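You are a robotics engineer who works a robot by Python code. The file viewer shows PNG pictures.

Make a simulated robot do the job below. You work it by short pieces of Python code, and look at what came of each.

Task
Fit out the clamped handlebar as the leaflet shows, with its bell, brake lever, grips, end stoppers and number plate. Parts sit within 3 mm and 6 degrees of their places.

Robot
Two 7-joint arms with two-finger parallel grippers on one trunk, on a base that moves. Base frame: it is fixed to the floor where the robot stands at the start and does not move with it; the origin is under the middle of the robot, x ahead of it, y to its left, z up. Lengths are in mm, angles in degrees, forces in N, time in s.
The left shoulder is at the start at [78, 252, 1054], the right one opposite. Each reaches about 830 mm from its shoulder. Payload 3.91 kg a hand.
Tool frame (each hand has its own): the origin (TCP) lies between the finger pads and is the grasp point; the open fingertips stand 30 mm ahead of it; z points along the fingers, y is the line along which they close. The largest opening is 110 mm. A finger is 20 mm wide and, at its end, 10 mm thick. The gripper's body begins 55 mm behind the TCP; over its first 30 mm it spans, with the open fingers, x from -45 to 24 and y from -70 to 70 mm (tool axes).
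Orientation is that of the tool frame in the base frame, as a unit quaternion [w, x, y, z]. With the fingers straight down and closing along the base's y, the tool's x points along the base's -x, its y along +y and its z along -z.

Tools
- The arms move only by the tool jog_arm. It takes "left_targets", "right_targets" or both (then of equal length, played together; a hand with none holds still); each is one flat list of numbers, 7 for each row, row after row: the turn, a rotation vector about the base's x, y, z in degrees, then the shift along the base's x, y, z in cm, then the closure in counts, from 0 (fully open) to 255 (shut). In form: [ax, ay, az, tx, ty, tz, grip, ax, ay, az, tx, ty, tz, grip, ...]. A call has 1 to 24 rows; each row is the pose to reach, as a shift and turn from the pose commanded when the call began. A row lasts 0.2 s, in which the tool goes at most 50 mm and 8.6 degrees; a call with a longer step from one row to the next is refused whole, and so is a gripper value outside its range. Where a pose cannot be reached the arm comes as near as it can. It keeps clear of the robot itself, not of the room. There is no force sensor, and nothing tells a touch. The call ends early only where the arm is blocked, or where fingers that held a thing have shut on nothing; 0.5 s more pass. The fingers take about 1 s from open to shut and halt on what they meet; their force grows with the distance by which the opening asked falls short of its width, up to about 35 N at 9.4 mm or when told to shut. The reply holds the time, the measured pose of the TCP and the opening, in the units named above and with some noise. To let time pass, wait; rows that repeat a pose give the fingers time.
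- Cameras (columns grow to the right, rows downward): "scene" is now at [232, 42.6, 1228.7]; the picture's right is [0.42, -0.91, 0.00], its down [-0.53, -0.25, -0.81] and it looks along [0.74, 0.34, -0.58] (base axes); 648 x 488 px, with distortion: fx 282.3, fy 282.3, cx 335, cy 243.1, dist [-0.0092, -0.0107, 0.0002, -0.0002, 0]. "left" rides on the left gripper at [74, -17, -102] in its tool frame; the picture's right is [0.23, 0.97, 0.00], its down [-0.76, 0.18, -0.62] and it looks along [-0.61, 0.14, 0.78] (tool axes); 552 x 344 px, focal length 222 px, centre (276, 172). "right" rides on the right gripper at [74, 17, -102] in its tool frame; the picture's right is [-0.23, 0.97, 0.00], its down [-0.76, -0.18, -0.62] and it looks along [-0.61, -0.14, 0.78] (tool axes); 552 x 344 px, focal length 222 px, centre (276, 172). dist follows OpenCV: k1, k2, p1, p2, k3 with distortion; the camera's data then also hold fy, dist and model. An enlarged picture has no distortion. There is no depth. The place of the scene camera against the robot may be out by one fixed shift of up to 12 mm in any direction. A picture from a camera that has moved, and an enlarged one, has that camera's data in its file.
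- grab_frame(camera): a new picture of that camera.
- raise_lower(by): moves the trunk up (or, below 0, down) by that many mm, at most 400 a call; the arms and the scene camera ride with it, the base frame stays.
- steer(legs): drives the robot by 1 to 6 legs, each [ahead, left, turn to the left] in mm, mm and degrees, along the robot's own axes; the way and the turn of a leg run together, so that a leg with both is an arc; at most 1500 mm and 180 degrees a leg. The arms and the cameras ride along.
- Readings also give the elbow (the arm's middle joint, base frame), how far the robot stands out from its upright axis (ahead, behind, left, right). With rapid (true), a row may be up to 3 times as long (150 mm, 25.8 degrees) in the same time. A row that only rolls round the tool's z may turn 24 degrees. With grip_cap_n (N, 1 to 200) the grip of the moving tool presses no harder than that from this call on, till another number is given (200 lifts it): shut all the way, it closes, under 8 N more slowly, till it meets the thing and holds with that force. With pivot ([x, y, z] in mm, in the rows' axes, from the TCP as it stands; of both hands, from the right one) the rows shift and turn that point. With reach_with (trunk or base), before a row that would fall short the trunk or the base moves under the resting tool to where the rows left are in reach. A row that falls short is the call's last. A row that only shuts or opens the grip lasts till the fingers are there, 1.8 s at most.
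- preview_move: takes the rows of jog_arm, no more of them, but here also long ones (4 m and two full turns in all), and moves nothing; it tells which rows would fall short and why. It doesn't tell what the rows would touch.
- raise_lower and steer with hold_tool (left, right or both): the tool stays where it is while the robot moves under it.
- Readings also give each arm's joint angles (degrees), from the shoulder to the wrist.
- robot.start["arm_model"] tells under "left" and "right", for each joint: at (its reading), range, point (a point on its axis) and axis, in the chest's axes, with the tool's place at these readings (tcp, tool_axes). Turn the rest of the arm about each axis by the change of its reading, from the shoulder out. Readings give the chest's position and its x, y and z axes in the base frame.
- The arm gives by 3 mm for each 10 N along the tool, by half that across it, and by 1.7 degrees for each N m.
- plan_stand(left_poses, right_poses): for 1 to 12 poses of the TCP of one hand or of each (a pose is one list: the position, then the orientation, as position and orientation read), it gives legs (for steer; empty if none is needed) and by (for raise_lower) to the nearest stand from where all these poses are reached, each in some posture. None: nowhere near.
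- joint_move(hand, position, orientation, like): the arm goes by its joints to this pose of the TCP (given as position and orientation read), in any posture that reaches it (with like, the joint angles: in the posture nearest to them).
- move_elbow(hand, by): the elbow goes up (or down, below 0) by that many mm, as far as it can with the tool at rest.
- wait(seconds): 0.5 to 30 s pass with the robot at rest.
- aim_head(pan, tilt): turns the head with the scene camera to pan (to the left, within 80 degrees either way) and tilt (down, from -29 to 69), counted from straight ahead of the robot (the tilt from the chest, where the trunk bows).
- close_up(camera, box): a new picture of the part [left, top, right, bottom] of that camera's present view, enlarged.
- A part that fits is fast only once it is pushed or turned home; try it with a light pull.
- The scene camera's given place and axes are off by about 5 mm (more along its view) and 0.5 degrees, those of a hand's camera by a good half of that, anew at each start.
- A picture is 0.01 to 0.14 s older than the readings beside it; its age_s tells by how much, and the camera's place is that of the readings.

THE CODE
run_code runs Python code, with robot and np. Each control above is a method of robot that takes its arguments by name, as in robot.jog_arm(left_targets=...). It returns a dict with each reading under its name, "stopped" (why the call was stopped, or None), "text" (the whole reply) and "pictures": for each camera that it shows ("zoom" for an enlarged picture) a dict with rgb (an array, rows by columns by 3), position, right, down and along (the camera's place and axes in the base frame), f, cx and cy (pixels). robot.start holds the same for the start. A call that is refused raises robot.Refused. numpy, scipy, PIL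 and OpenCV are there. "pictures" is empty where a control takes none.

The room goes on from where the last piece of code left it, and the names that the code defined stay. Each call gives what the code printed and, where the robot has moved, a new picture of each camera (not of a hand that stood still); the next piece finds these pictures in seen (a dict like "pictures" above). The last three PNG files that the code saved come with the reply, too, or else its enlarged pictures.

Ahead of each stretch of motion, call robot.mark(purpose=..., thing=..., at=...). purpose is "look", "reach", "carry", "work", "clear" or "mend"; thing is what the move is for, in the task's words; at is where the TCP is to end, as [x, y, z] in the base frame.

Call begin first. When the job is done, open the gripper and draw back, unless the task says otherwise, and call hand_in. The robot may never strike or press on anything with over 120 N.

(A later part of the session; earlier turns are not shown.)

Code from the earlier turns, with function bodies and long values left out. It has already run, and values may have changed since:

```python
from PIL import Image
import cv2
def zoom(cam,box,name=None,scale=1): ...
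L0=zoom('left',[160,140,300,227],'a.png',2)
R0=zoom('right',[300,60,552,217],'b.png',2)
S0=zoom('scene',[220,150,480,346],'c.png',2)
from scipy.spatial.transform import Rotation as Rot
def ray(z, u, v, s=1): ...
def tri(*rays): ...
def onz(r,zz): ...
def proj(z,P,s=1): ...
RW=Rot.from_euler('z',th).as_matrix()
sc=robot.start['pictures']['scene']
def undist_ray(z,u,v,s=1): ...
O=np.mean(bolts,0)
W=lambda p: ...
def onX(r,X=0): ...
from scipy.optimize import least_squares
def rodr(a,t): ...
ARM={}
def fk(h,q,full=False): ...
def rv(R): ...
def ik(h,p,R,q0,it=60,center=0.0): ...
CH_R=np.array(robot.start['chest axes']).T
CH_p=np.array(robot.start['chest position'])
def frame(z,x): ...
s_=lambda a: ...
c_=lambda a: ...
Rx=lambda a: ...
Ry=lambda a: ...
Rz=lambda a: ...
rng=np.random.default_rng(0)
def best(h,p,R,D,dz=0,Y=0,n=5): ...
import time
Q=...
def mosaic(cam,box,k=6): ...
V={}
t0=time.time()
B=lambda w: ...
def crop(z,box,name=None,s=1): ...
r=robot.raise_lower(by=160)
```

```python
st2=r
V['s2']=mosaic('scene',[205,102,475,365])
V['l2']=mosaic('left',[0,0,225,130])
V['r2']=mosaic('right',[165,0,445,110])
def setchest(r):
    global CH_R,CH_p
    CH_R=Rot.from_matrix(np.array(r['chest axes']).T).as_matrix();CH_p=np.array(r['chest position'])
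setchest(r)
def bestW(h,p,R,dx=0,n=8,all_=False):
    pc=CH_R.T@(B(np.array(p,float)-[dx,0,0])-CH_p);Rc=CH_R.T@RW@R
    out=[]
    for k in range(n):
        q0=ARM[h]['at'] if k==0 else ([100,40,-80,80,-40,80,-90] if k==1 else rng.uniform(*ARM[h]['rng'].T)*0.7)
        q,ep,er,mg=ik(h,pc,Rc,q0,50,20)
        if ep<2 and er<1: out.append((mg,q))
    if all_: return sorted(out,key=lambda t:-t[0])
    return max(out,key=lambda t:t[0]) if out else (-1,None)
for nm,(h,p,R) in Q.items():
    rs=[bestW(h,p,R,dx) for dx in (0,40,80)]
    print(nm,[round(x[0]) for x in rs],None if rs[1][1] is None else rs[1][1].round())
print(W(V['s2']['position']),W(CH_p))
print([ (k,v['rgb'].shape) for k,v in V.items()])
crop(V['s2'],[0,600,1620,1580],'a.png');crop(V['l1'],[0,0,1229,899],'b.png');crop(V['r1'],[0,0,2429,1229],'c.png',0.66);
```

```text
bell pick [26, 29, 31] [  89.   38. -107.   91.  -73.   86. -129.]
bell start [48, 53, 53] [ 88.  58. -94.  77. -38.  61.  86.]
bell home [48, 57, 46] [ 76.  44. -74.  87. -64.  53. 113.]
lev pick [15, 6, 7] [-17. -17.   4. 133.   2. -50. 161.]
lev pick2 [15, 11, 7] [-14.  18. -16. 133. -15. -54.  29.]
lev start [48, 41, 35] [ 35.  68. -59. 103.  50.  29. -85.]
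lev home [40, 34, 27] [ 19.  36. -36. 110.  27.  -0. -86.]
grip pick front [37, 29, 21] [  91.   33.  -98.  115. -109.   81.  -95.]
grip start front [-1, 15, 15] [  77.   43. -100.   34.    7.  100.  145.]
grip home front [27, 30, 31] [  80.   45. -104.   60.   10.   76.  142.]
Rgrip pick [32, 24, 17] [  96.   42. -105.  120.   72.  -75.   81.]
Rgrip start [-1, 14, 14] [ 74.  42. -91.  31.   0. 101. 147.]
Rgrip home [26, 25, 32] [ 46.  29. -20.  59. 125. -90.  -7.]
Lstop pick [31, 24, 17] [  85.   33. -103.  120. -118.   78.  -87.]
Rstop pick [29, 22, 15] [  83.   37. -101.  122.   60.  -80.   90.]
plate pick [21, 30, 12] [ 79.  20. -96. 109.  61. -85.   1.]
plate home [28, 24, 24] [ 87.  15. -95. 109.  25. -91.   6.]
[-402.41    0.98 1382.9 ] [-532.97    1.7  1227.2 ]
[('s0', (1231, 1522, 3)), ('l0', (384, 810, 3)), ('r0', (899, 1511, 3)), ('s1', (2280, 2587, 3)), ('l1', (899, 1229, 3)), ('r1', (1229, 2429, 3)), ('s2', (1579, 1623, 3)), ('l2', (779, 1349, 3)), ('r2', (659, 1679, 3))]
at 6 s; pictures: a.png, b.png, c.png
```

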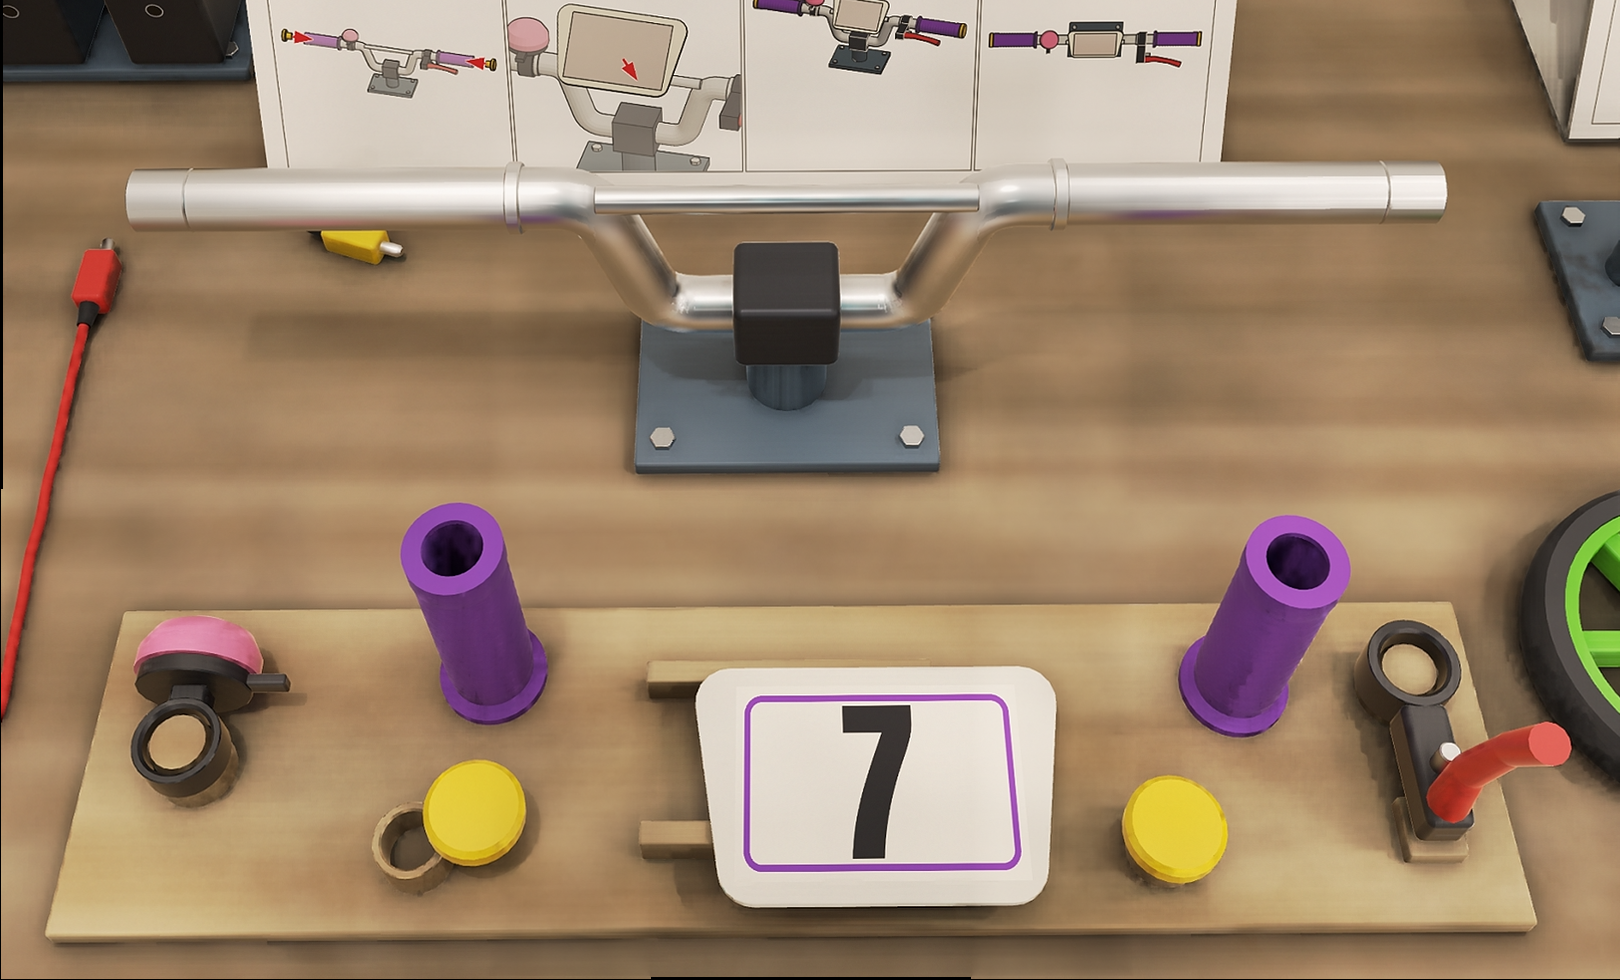

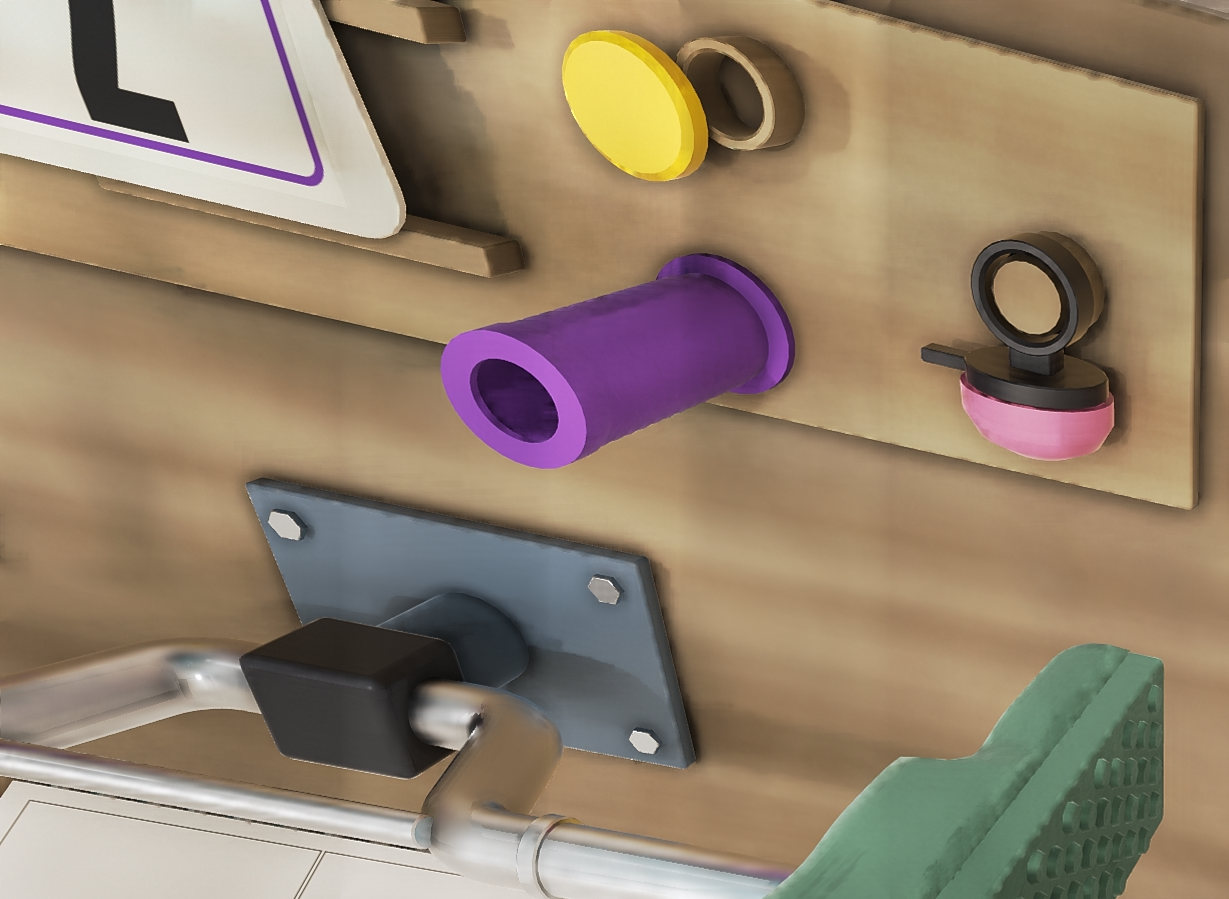

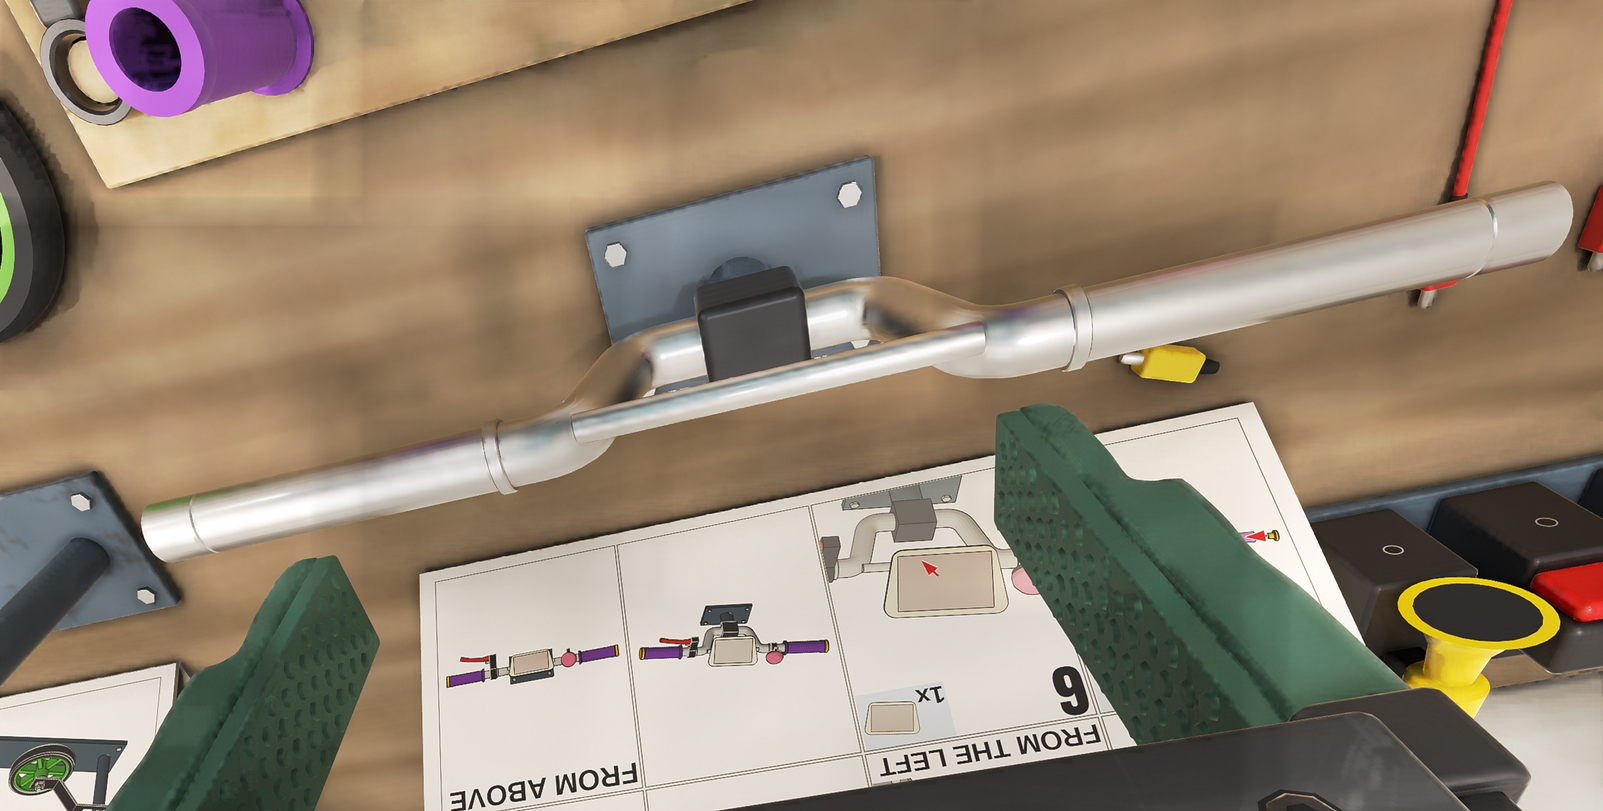

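```python
for k in V: V[k]['stand']=0 if k[1]=='0' else 1
V['S0']=dict(S0,cam='scene',stand=0);V['L0']=dict(L0,cam='left',stand=0);V['R0']=dict(R0,cam='right',stand=0)
OBS=[]
def add(v,d,s=1,off=(0,0),sig=1.5):
    for n,(u,w) in d.items(): OBS.append((v,n,(u+.5)/s-.5+off[0],(w+.5)/s-.5+off[1],sig/s))
add('s2',dict(bFL=(662,437),bFR=(911,435),tFL=(46,936),tFR=(1536,926),tBL=(125,612),tBR=(1452,602),Lg=(452,549),Rg=(1298,562),Ls=(474,808),Rs=(1176,825),sTL=(842,706),sTR=(911,705),sBL=(853,859),sBR=(885,858),bp=(178,741),lp=(1409,671),lt=(1549,743)),1,(0,600))
add('l1',dict(bFL=(604,590),bFR=(284,525),bBL=(643,741),tFL=(1199,100),tBL=(1193,510),Lg=(514,400),Ls=(624,108),sTL=(189,142),bp=(1026,297)))
add('r1',dict(bFR=(615,255),bFL=(850,194),tBR=(110,188),Rg=(145,47),fBR=(419,574),fBL=(1254,403)),0.66)
add('s1',dict(bFL=(609,323),bFR=(817,322),tFL=(42,759),tFR=(1392,749),tBL=(146,469),tBR=(1283,460),Lg=(402,406),Rg=(1191,419),Ls=(429,645),Rs=(1068,661),sTL=(762,550),sTR=(823,549),sBL=(774,691),sBR=(804,690),bp=(167,583),lp=(1261,519),lt=(1468,593)),0.6,(0,950))
add('S0',dict(bFL=(543,412),bFR=(727,426),bBL=(559,355),bBR=(732,367),Ls=(365,551),bp=(165,500),tFL=(46,617),tFR=(1188,727),Lg=(379,345),Rg=(991,398),lt=(1169,478),Rs=(893,609),fBL=(295,281),fBR=(982,325)),2)
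add('L0',dict(Ls=(544,293),bp=(865,333),tFL=(978,141),tBL=(993,404),sTL=(208,386)),2)
add('R0',dict(Ls=(892,152),tFR=(35,424),tBR=(120,568),Lg=(1053,357),lt=(148,577),bFL=(713,450)),2)
def camR(z):
    return Rot.from_matrix(np.stack([z['right'],z['down'],z['along']],1)).as_matrix()
CAL={c:np.zeros(7) for c in ('scene','left','right')};SHIFT=np.zeros(3);STAND={0:np.zeros(3)}
def rm(v): return cv2.Rodrigues(np.array(v,float))[0]
def campose(z,cal=None,shift=None,stand=None,dv=None):
    """corrected camera pose in the W frame"""
    c=(cal or CAL)[z['cam']]
    if '_R' not in z: z['_R']=camR(z)
    R=z['_R'];p=np.array(z['position'],float)+R@c[:3];R=R@rm(np.radians(c[3:6]))
    if z['cam']=='scene':
        sh=SHIFT if shift is None else shift
        p=p+(Rz(16.9) if z.get('stand',1)>0 else np.eye(3))@sh
    s=(stand or STAND).get(z.get('stand',1))
    if s is not None: p=Rz(s[2])@p+[s[0],s[1],0];R=Rz(s[2])@R
    d=z.get('dv') if dv is None else dv
    if d is not None: p=p+d[:3];R=rm(np.radians(d[3:]))@R
    return W(p),RW.T@R,z['f']*(1+c[6]/100)
def pj(z,Pw,cp=None):
    p,R,f=cp or campose(z);c=(np.atleast_2d(Pw)-p)@R
    return np.stack([z['cx']+f*c[:,0]/c[:,2],z['cy']+f*c[:,1]/c[:,2]],1)
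def rayw(z,u,v):
    p,R,f=campose(z);d=R@np.array([(u-z['cx'])/f,(v-z['cy'])/f,1]);return p,d/np.linalg.norm(d)
PT={}
def bundle(extra=None,verbose=True):
    global SHIFT
    names=sorted({o[1] for o in OBS});views=sorted({o[0] for o in OBS})
    names=[n for n in names if sum(o[1]==n for o in OBS)>1]
    for n in names:
        if n not in PT: PT[n]=tri(*[rayw(V[o[0]],o[2],o[3]) for o in OBS if o[1]==n])[0]
    ni={n:i for i,n in enumerate(names)}
    ob={v:np.array([(ni[o[1]],o[2],o[3],o[4]) for o in OBS if o[0]==v and o[1] in ni]) for v in views}
    views=[v for v in views if len(ob[v])]
    x0=np.r_[CAL['scene'],CAL['left'],CAL['right'],SHIFT,STAND[0],np.ravel([V[v].get('dv',np.zeros(6)) for v in views]),np.ravel([PT[n] for n in names])]
    nv=len(views)
    sg=np.r_[[3,3,5,.4,.4,.4,.2],[2,2,3,.25,.25,.25,.2]*2,[6,6,6],[3,3,.3],[.4,.4,.4,.05,.05,.05]*nv]
    def un(x): return dict(scene=x[:7],left=x[7:14],right=x[14:21]),x[21:24],{0:x[24:27]},x[27:27+6*nv].reshape(-1,6),x[27+6*nv:].reshape(-1,3)
    def res(x,parts=False):
        cal,sh,st,dv,pts=un(x);out=[]
        for i,v in enumerate(views):
            o=ob[v];out.append(((pj(V[v],pts[o[:,0].astype(int)],campose(V[v],cal,sh,st,dv[i]))-o[:,1:3])/o[:,3:4]).ravel())
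        if parts: return out
        out=[np.sign(o)*np.sqrt(8*(np.sqrt(1+o*o/4)-1)) for o in out]
        out.append(x[:len(sg)]/sg)
        if extra: out.append(np.array(extra({n:pts[i] for n,i in ni.items()})))
        return np.concatenate(out)
    s=least_squares(res,x0,x_scale='jac',max_nfev=25)
    cal,sh,st,dv,pts=un(s.x);CAL.update(cal);SHIFT=sh;STAND.update(st)
    for i,v in enumerate(views):V[v]['dv']=dv[i]
    for n in names:PT[n]=pts[ni[n]]
    sd=np.sqrt(np.diag(np.linalg.inv(s.jac.T@s.jac)))
    if verbose:
        print('rms',{v:round(float(np.sqrt(np.mean(o**2))),2) for v,o in zip(views,res(s.x,True))})
        print(CAL,SHIFT,STAND);print('sd cal',sd[:27])
    return {n:sd[27+6*nv:].reshape(-1,3)[ni[n]] for n in names}
def level(p): return [(p[a][2]-p[b][2])/0.2 for a,b in [('tFL','tFR'),('tFL','tBL'),('tFR','tBR'),('bFL','bFR'),('bFL','bBL'),('Lg','Rg')]]
sd=bundle(level)
for n in PT: print(n,PT[n],sd[n])
```

```text
rms {'L0': 0.71, 'R0': 0.48, 'S0': 0.42, 'l1': 0.51, 'r1': 0.45, 's1': 0.32, 's2': 0.26}
{'scene': array([-3.03, -1.11,  0.87, -0.62, -0.1 ,  0.23,  0.01]), 'left': array([ 0.48, -1.84, -1.6 ,  0.21, -0.02,  0.16,  0.  ]), 'right': array([-0.42,  2.13,  1.73, -0.12, -0.16, -0.13, -0.  ])} [ 0.28  6.85 -1.11] {0: array([-0.68, -0.73,  0.07])}
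sd cal [2.24 2.32 2.69 0.12 0.14 0.12 0.18 1.64 1.61 2.13 0.14 0.14 0.14 0.19 1.66 1.6  2.17 0.16 0.14 0.13 0.19 2.4  2.6  3.18 1.31 1.43 0.09]
Lg [-155.65  113.87  906.43] [1.84 1.61 2.34]
Ls [-212.12  111.84  833.85] [1.86 1.62 2.5 ]
Rg [-162.71 -149.57  906.41] [2.01 1.97 2.34]
Rs [-220.18 -115.95  835.56] [2.07 1.94 2.73]
bBL [ -1.17  56.98 811.06] [2.24 1.82 2.68]
bFL [-58.84  57.19 811.04] [2.04 1.71 2.68]
bFR [-58.88 -40.73 811.04] [2.1  1.85 2.68]
bp [-189.4   212.79  835.15] [1.86 1.59 2.53]
fBL [ 74.5  236.33 804.74] [2.81 2.2  3.27]
fBR [  71.34 -183.61  807.07] [2.93 2.45 3.21]
lp [-164.79 -206.81  827.23] [2.8  2.85 4.89]
lt [-224.64 -206.42  916.36] [2.12 2.07 2.42]
sBL [-227.39  -11.79  827.04] [ 3.66  1.84 11.25]
sBR [-227.65  -22.19  828.83] [ 3.53  1.92 10.69]
sTL [-175.98   -9.72  827.8 ] [1.95 1.76 2.64]
sTR [-174.48  -33.57  824.53] [ 7.91  2.58 19.37]
tBL [-129.49  252.82  807.6 ] [1.95 1.64 2.57]
tBR [-129.95 -236.42  807.58] [2.23 2.24 2.56]
tFL [-243.75  252.63  807.57] [1.86 1.61 2.56]
tFR [-244.34 -235.69  807.57] [2.17 2.19 2.56]
at 6 s; pictures: none, as the robot has not moved
```

```python
from scipy.ndimage import map_coordinates, gaussian_filter
def unit(v): v=np.array(v,float);return v/np.linalg.norm(v)
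def basis(n):
    n=unit(n);a=unit(np.cross(n,[1,0,0] if abs(n[0])<0.9 else [0,1,0]));return np.cross(a,n),a
def circ(c,n,r,a0=0,a1=360,N=48):
    e1,e2=basis(n);t=np.radians(np.linspace(a0,a1,N));return np.array(c)+r*(np.outer(np.cos(t),e1)+np.outer(np.sin(t),e2))
def arc(z,c,n,r,half=80,N=24,far=False):
    n=unit(n);v=campose(z)[0]-c;e1=unit(v-n*(v@n))*(-1 if far else 1);e2=np.cross(n,e1);t=np.radians(np.linspace(-half,half,N))
    return np.array(c)+r*(np.outer(np.cos(t),e1)+np.outer(np.sin(t),e2))
def sil(z,a,b,r,N=20):
    a=np.array(a,float);b=np.array(b,float);n=unit(b-a);v=campose(z)[0]-a;v=v-n*(v@n);d=np.linalg.norm(v);e1=v/d;e2=np.cross(n,e1)
    c=min(r/d,1);s=np.sqrt(1-c*c);L=np.linspace(a,b,N)
    return [L+r*(c*e1+s*e2),L+r*(c*e1-s*e2)]
def edges(z,C,k=6,thr=4):
    if '_g' not in z: z['_g']=[gaussian_filter(z['rgb'][...,i].astype(np.float32),0.9) for i in range(3)]
    uv=pj(z,C);t=np.gradient(uv,axis=0);t/=np.linalg.norm(t,axis=1)[:,None]+1e-9;n=np.stack([-t[:,1],t[:,0]],1)
    s=np.arange(-k-1,k+1.01,0.25);G=0
    for g in z['_g']:
        pr=0
        for o in (-1.5,0,1.5):
            pts=(uv+o*t)[:,None]+s[None,:,None]*n[:,None];pr=pr+map_coordinates(g,[pts[...,1],pts[...,0]],order=1,mode='nearest')/3
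        G=G+((pr[:,8:]-pr[:,:-8])/2)**2
    G=np.sqrt(G);i=G.argmax(1);m=G.max(1);ss=s[4:-4][i]
    H,Wd=z['rgb'].shape[:2]
    ok=(m>thr)&(np.abs(ss)<k-0.2)&(uv[:,0]>k+3)&(uv[:,1]>k+3)&(uv[:,0]<Wd-k-3)&(uv[:,1]<H-k-3)
    return uv+ss[:,None]*n,n,ok
def fit(model,x0,views,ks=(8,4,2.5),prior=None,thr=4,verbose=True):
    x=np.array(x0,float);x0=x.copy()
    for k in ks:
        E=[[edges(z,C,k,thr) for C in model(x,z)] for z in views]
        def res(x,parts=False):
            out=[]
            for z,Ez in zip(views,E):
                cp=campose(z)
                out.append(np.concatenate([((pj(z,C,cp)-e)*n).sum(1)[ok] for C,(e,n,ok) in zip(model(x,z),Ez)]+[np.zeros(0)]))
            if parts: return out
            if prior is not None: out.append((x-x0)/np.array(prior))
            return np.concatenate(out)
        s=least_squares(res,x,loss='soft_l1',f_scale=0.7);x=s.x
    if verbose: print('fit',x,'n,med',[(len(o),round(float(np.median(np.abs(o))),2)) for o in res(x,True) if len(o)])
    return x
def show(z,curves,name=None,pad=40,size=760,box=None,col=(0,255,0)):
    uv=np.vstack([pj(z,C) for C in curves])
    if box is None:
        H,Wd=z['rgb'].shape[:2]
        box=[max(0,uv[:,0].min()-pad),max(0,uv[:,1].min()-pad),min(Wd,uv[:,0].max()+pad),min(H,uv[:,1].max()+pad)]
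    s=size/max(box[2]-box[0],box[3]-box[1]);c=crop(z,box,None,s);im=c['rgb'].copy()
    for C in curves:
        for p in pj(c,C):
            if np.abs(p).max()<5000: cv2.circle(im,tuple(int(a) for a in (p*16).round()),18,col,-1,cv2.LINE_AA,4)
    if name: Image.fromarray(im).save(name)
    return im
def sheet(ims,name,cols=2):
    h=max(i.shape[0] for i in ims);w=max(i.shape[1] for i in ims);rows=-(-len(ims)//cols)
    S=np.zeros((rows*h,cols*w,3),np.uint8)
    for k,i in enumerate(ims): S[k//cols*h:k//cols*h+i.shape[0],k%cols*w:k%cols*w+i.shape[1]]=i
    Image.fromarray(S).save(name)
_crop=crop
def crop(z,box,name=None,s=1):
    o=_crop(z,box,name,s);o.pop('_g',None);return o
print(tri(rayw(V['s2'],515,797),rayw(V['r1'],1072/.66,329/.66)),tri(rayw(V['s2'],1058,793),rayw(V['r1'],500/.66,456/.66)))
print(tri(rayw(V['s2'],137,800),rayw(V['r1'],1552/.66,220/.66)),tri(rayw(V['s2'],1437,792),rayw(V['r1'],160/.66,533/.66)))
def barpt(x,y): return np.array([x[0]+x[2]*y/200,y,x[1]+x[3]*y/200])
def mbar(x,z):
    return sil(z,barpt(x,112),barpt(x,208),x[4])+sil(z,barpt(x,-96),barpt(x,-192),x[4])
xb=fit(mbar,[-29,925,0,0,11],[V[k] for k in ('s0','s1','s2','r1','r2','l2')],ks=(14,6,3))
sheet([show(V[k],mbar(xb,V[k]),size=1500,pad=90) for k in ('s1','r1')],'a.png',1)
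```

```text
(array([-29.53, 102.83, 925.46]), array([0.11, 0.11])) (array([-31.13, -86.46, 927.17]), array([0.05, 0.05]))
(array([-31.43, 233.76, 928.71]), array([0.81, 0.81])) (array([ -30.43, -219.19,  925.17]), array([0.07, 0.07]))
fit [-27.63 923.09  -0.08   0.32  10.84] n,med [(78, 0.93), (70, 1.01), (66, 1.21), (33, 0.47), (49, 0.91), (33, 1.9)]
at 6 s; pictures: a.png
```

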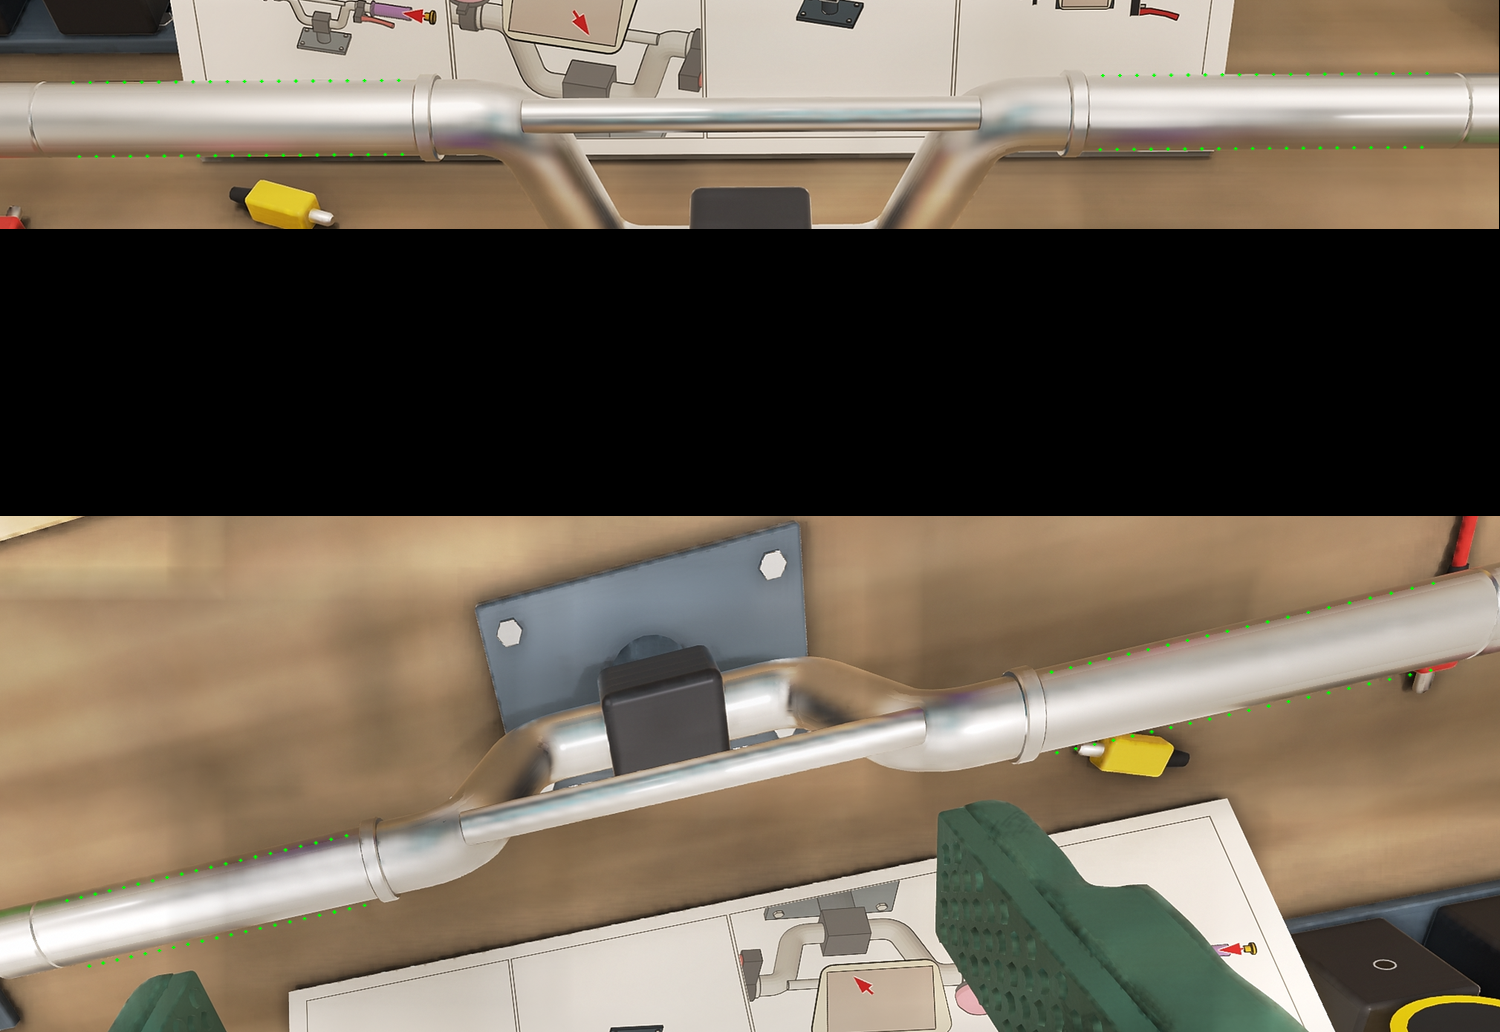

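```python
def pick(z,u,v,full):  # pixel of a raw picture -> pixel of mosaic z
    o,d=undist_ray(full,u,v) if 'dist' in full else ray(full,u,v)
    return proj(z,o+500*d)[0]
sc2=seen['scene']
tl=tri(rayw(V['s0'],*pick(V['s0'],283,105.5,sc)),rayw(V['s2'],*pick(V['s2'],234,107.5,sc2)));tr=tri(rayw(V['s0'],*pick(V['s0'],428,109,sc)),rayw(V['s2'],*pick(V['s2'],421,107,sc2)))
print(tl,tr)
def rect(z,c,e1,e2,w,h,res):
    u=(np.arange(int(w/res))-(int(w/res)-1)/2)*res;v=(np.arange(int(h/res))-(int(h/res)-1)/2)*res
    G=np.array(c)+u[None,:,None]*np.array(e1)+v[:,None,None]*np.array(e2)
    uv=pj(z,G.reshape(-1,3)).reshape(len(v),len(u),2).astype(np.float32)
    return cv2.remap(z['rgb'],uv[...,0],uv[...,1],cv2.INTER_CUBIC),G
Lc=(tl[0]+tr[0]+PT['fBL']+PT['fBR'])/4;Le1=unit(PT['fBR']-PT['fBL']);Le1[2]=0;Le2=unit((PT['fBL']+PT['fBR'])-(tl[0]+tr[0]));Le2=unit(Le2-Le1*(Le1@Le2));print(Lc,Le1,Le2)
im,G=rect(V['s2'],Lc,Le1,Le2,430,300,0.4)
pts=cv2.goodFeaturesToTrack(cv2.cvtColor(im,cv2.COLOR_RGB2GRAY)[:660],22,0.05,110,blockSize=21)[:,0]
FE={}
for i,(u,v) in enumerate(pts):
    FE['f%d'%i]=dict(e1=Le1,e2=Le2,r=9,ref='s2');PT['f%d'%i]=G[int(v),int(u)].copy()
H1,H2=np.array([0,-1.,0]),np.array([-1.,0,0])
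for n in ('bFL','bFR'): FE[n]=dict(e1=H1,e2=H2,r=6.5,ref='s1')
for n,f in FE.items(): f['uv']=pj(V[f['ref']],PT[n])[0]
def match(v,n,srch=8,res=0.2,thr=0.85):
    f=FE[n];zr=V[f['ref']];z=V[v] if isinstance(v,str) else v
    o,d=rayw(zr,*f['uv']);nn=np.cross(f['e1'],f['e2']);c=o+d*((PT[n]-o)@nn)/(d@nn)
    cp=campose(z)
    if (c-cp[0])@cp[1][:,2]<30 or abs(unit(c-cp[0])@nn)<0.25: return None
    uv=pj(z,c)[0];H,Wd=z['rgb'].shape[:2]
    if not(10<uv[0]<Wd-10 and 10<uv[1]<H-10): return None
    g=lambda a:cv2.GaussianBlur(cv2.cvtColor(a,cv2.COLOR_RGB2GRAY).astype(np.float32),(0,0),1.5)
    T=g(rect(zr,c,f['e1'],f['e2'],2*f['r'],2*f['r'],res)[0]);I=g(rect(z,c,f['e1'],f['e2'],2*(f['r']+srch),2*(f['r']+srch),res)[0])
    M=cv2.matchTemplate(I,T,cv2.TM_CCOEFF_NORMED);j,i=np.unravel_index(M.argmax(),M.shape)
    if M.max()<thr or not(0<i<M.shape[1]-1 and 0<j<M.shape[0]-1): return None
    sp=lambda a,b,c_:0.5*(a-c_)/(a-2*b+c_)
    du=(i+sp(*M[j,i-1:i+2])-(M.shape[1]-1)/2)*res;dv=(j+sp(*M[j-1:j+2,i])-(M.shape[0]-1)/2)*res
    return pj(z,c+du*f['e1']+dv*f['e2'])[0]
def automatch(v,srch=8):
    global OBS
    OBS=[o for o in OBS if not(o[0]==v and o[1] in FE)];k=0
    for n in FE:
        uv=FE[n]['uv'] if FE[n]['ref']==v else match(v,n,srch)
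        if uv is not None: OBS.append((v,n,uv[0],uv[1],0.8));k+=1
    return k
OBS=[o for o in OBS if not(o[1] in FE)]
MV=['s0','s1','s2','l0','l1','l2','r0','r1','r2']
print({v:automatch(v,12) for v in MV})
sd=bundle(level)
Z=np.array([0,0,1.])
mg=lambda x,z:[circ(x[:3],Z,x[3]),circ(x[:3],Z,x[4])]
xg=fit(mg,[*PT['Lg'],15.8,9.7],[V[k] for k in ('s0','s1','s2','l1','l2','r0')])
xg2=fit(mg,[*PT['Rg'],15.8,9.7],[V[k] for k in ('s0','s1','s2','r1')])
xb=fit(mbar,[-30,926,0,0,10.8],[V[k] for k in ('s0','s1','s2','r1','r2','l2')],ks=(5,3,2.5))
sheet([show(V[k],mbar(xb,V[k]),size=1500,pad=90) for k in ('s1','r1')],'a.png',1)
sheet([show(V[k],mg(xg,V[k]),size=450) for k in ('s0','s1','s2','l1','l2','r0')],'b.png',3)
```

```text
(array([ 230.59,  237.6 , 1062.9 ]), array([1.44, 1.44])) (array([ 223.36, -185.32, 1064.52]), array([0.18, 0.18]))
[149.95  26.25 934.81] [-0.01 -1.    0.  ] [-0.51  0.   -0.86]
{'s0': 19, 's1': 23, 's2': 24, 'l0': 0, 'l1': 2, 'l2': 3, 'r0': 0, 'r1': 10, 'r2': 4}
rms {'L0': 0.75, 'R0': 0.44, 'S0': 0.48, 'l1': 0.54, 'l2': 0.31, 'r1': 0.29, 'r2': 0.17, 's0': 0.15, 's1': 0.23, 's2': 0.19}
{'scene': array([-3.01, -1.45,  1.79, -0.65, -0.06,  0.26, -0.03]), 'left': array([ 0.95, -1.87, -1.47,  0.31,  0.02,  0.23, -0.01]), 'right': array([-0.82,  2.49,  2.16,  0.  , -0.25, -0.16,  0.01])} [-0.99  6.13 -1.24] {0: array([-1.33, -1.3 ,  0.04])}
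sd cal [2.09 2.2  2.52 0.1  0.11 0.11 0.16 1.57 1.58 2.12 0.12 0.12 0.12 0.18 1.6  1.58 2.13 0.13 0.11 0.11 0.18 2.26 2.44 3.11 1.11 1.18 0.07]
fit [-155.15  113.18  904.4    16.02    9.73] n,med [(96, 0.17), (96, 0.14), (96, 0.07), (96, 0.39), (96, 0.19), (47, 1.85)]
fit [-162.   -151.57  904.07   16.05    9.75] n,med [(96, 0.24), (95, 0.54), (96, 0.49), (83, 1.45)]
fit [-28.56 922.4    0.24   0.21  11.06] n,med [(80, 0.64), (80, 0.48), (71, 0.49), (77, 0.53), (64, 0.26), (44, 0.98)]
at 6 s; pictures: a.png, b.png
```

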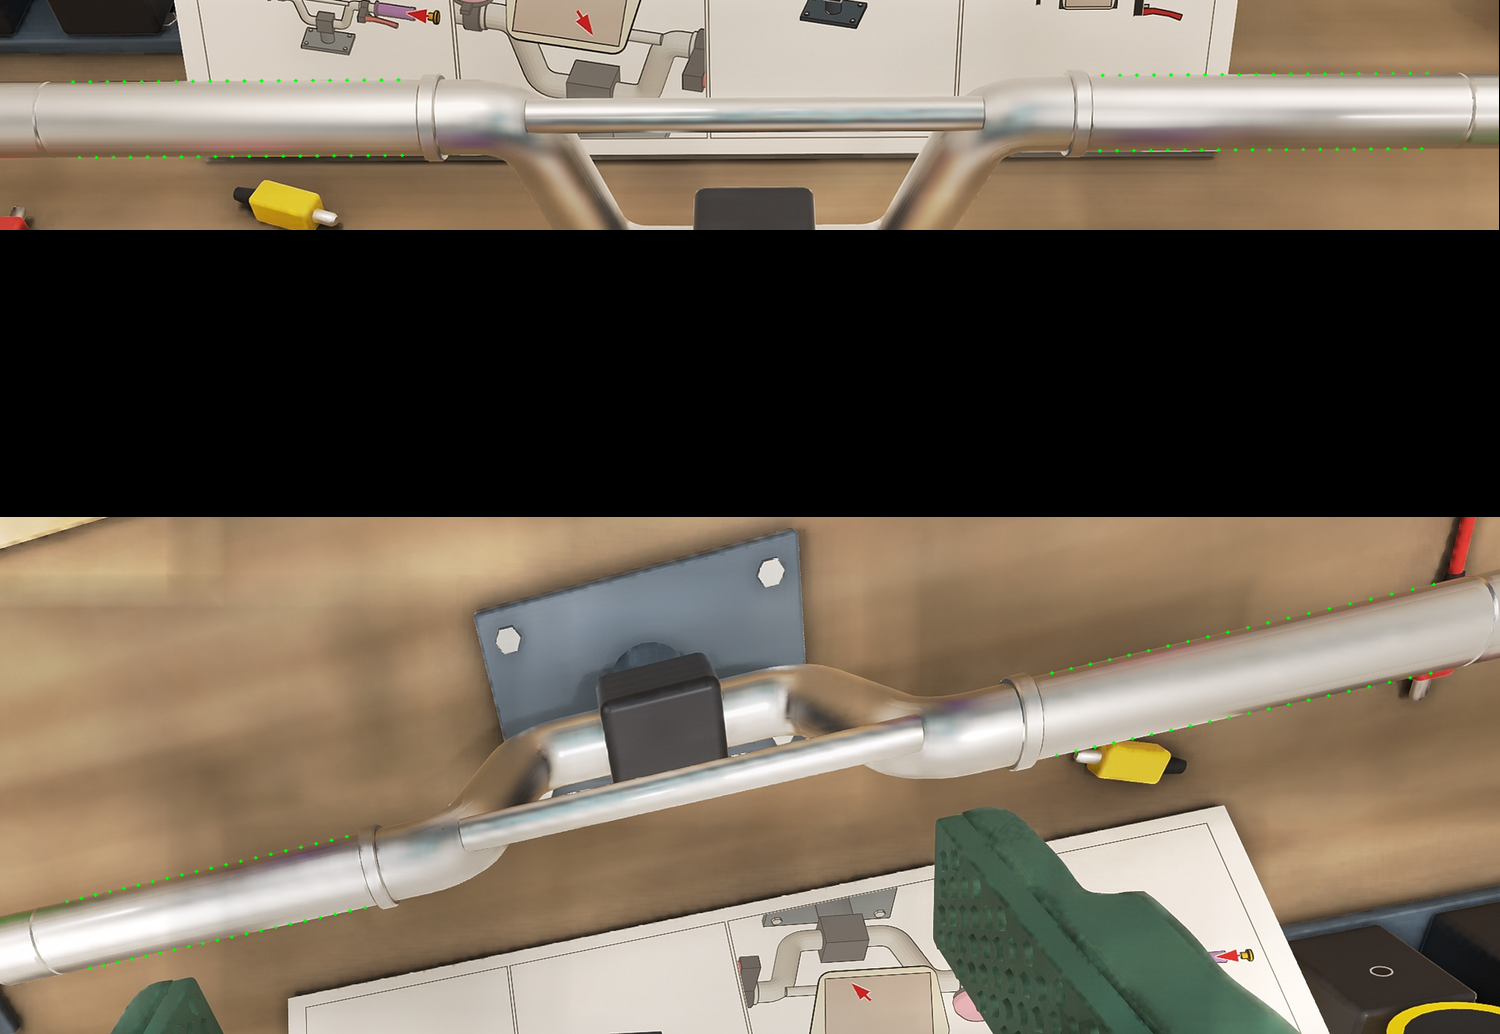

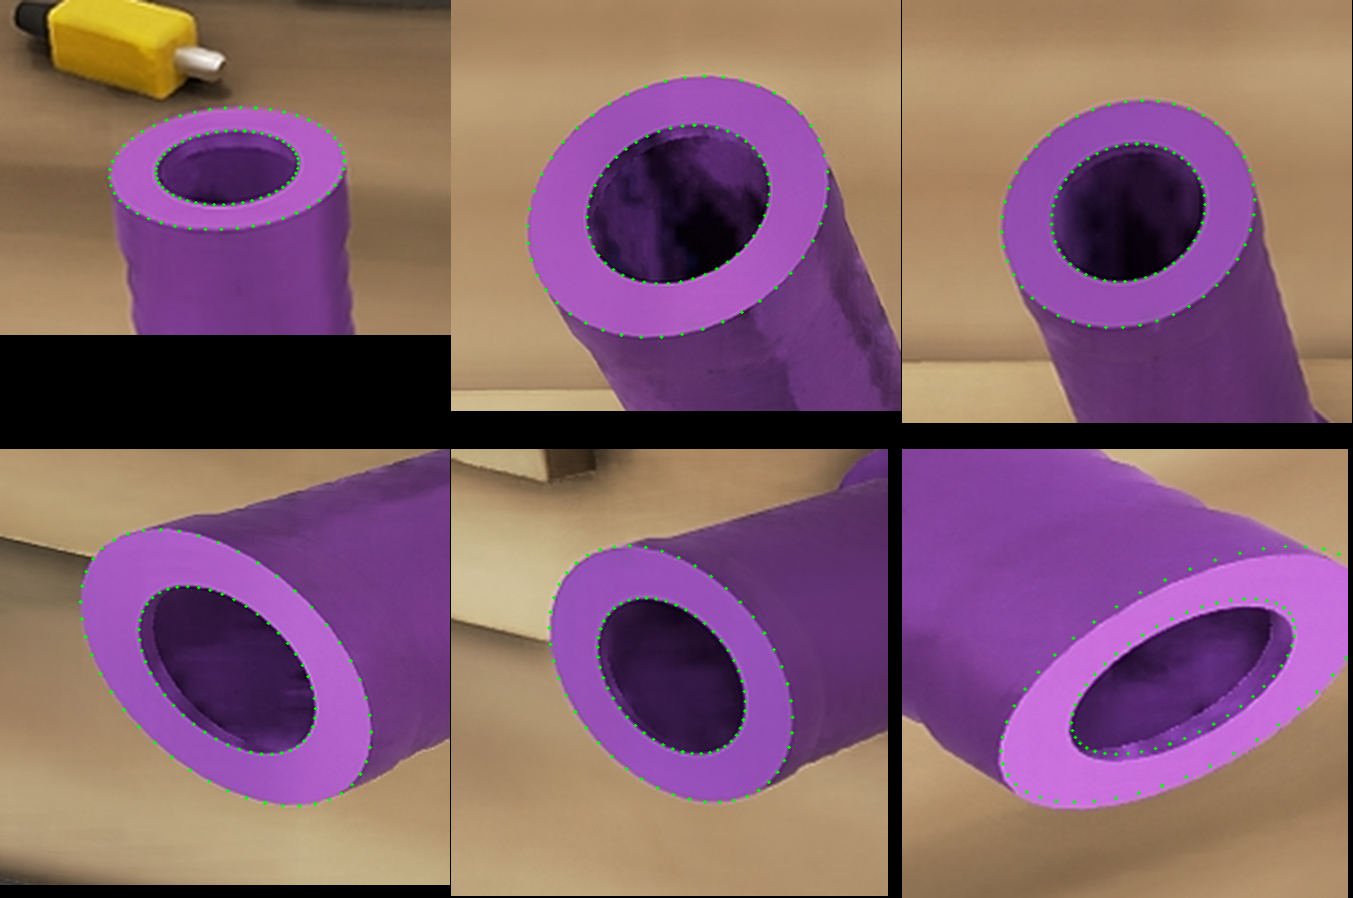

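```python
for n in ['bFL','bFR','bBL','tFL','tFR','tBL','tBR','Lg','Rg','Ls','Rs','bp','lp','lt','sTL']: print(n,PT[n])
def around(z,P,half,size=600):
    uv=pj(z,P)[0];p,R,f=campose(z);h=half*f/((np.array(P)-p)@R[:,2]);h=int(h)
    x0,y0=int(uv[0])-h,int(uv[1])-h
    return crop(z,[x0,y0,x0+2*h,y0+2*h],None,size/(2*h)+1e-9)
CB=[around(V[k],PT['bp']+[14,-4,-5],50,700) for k in ('s0','s1','l1','l0')]
sheet([c['rgb'] for c in CB],'a.png',2)
CL=[around(V[k],PT['lp']+[-35,0,35],85,700) for k in ('s0','s1','s2','r0')]
sheet([c['rgb'] for c in CL],'b.png',2)
```

```text
bFL [-58.39  56.28 808.54]
bFR [-58.44 -42.11 808.44]
bBL [ -0.42  56.08 808.55]
tFL [-243.88  252.59  805.13]
tFR [-244.87 -237.66  805.13]
tBL [-129.17  252.7   805.15]
tBR [-130.   -238.55  805.13]
Lg [-155.42  113.17  904.3 ]
Rg [-162.69 -151.31  904.28]
Ls [-212.22  111.19  831.52]
Rs [-220.54 -117.42  833.35]
bp [-189.32  212.55  832.84]
lp [-165.24 -208.44  825.5 ]
lt [-225.08 -208.18  914.53]
sTL [-176.03  -10.89  825.36]
at 6 s; pictures: a.png, b.png
```

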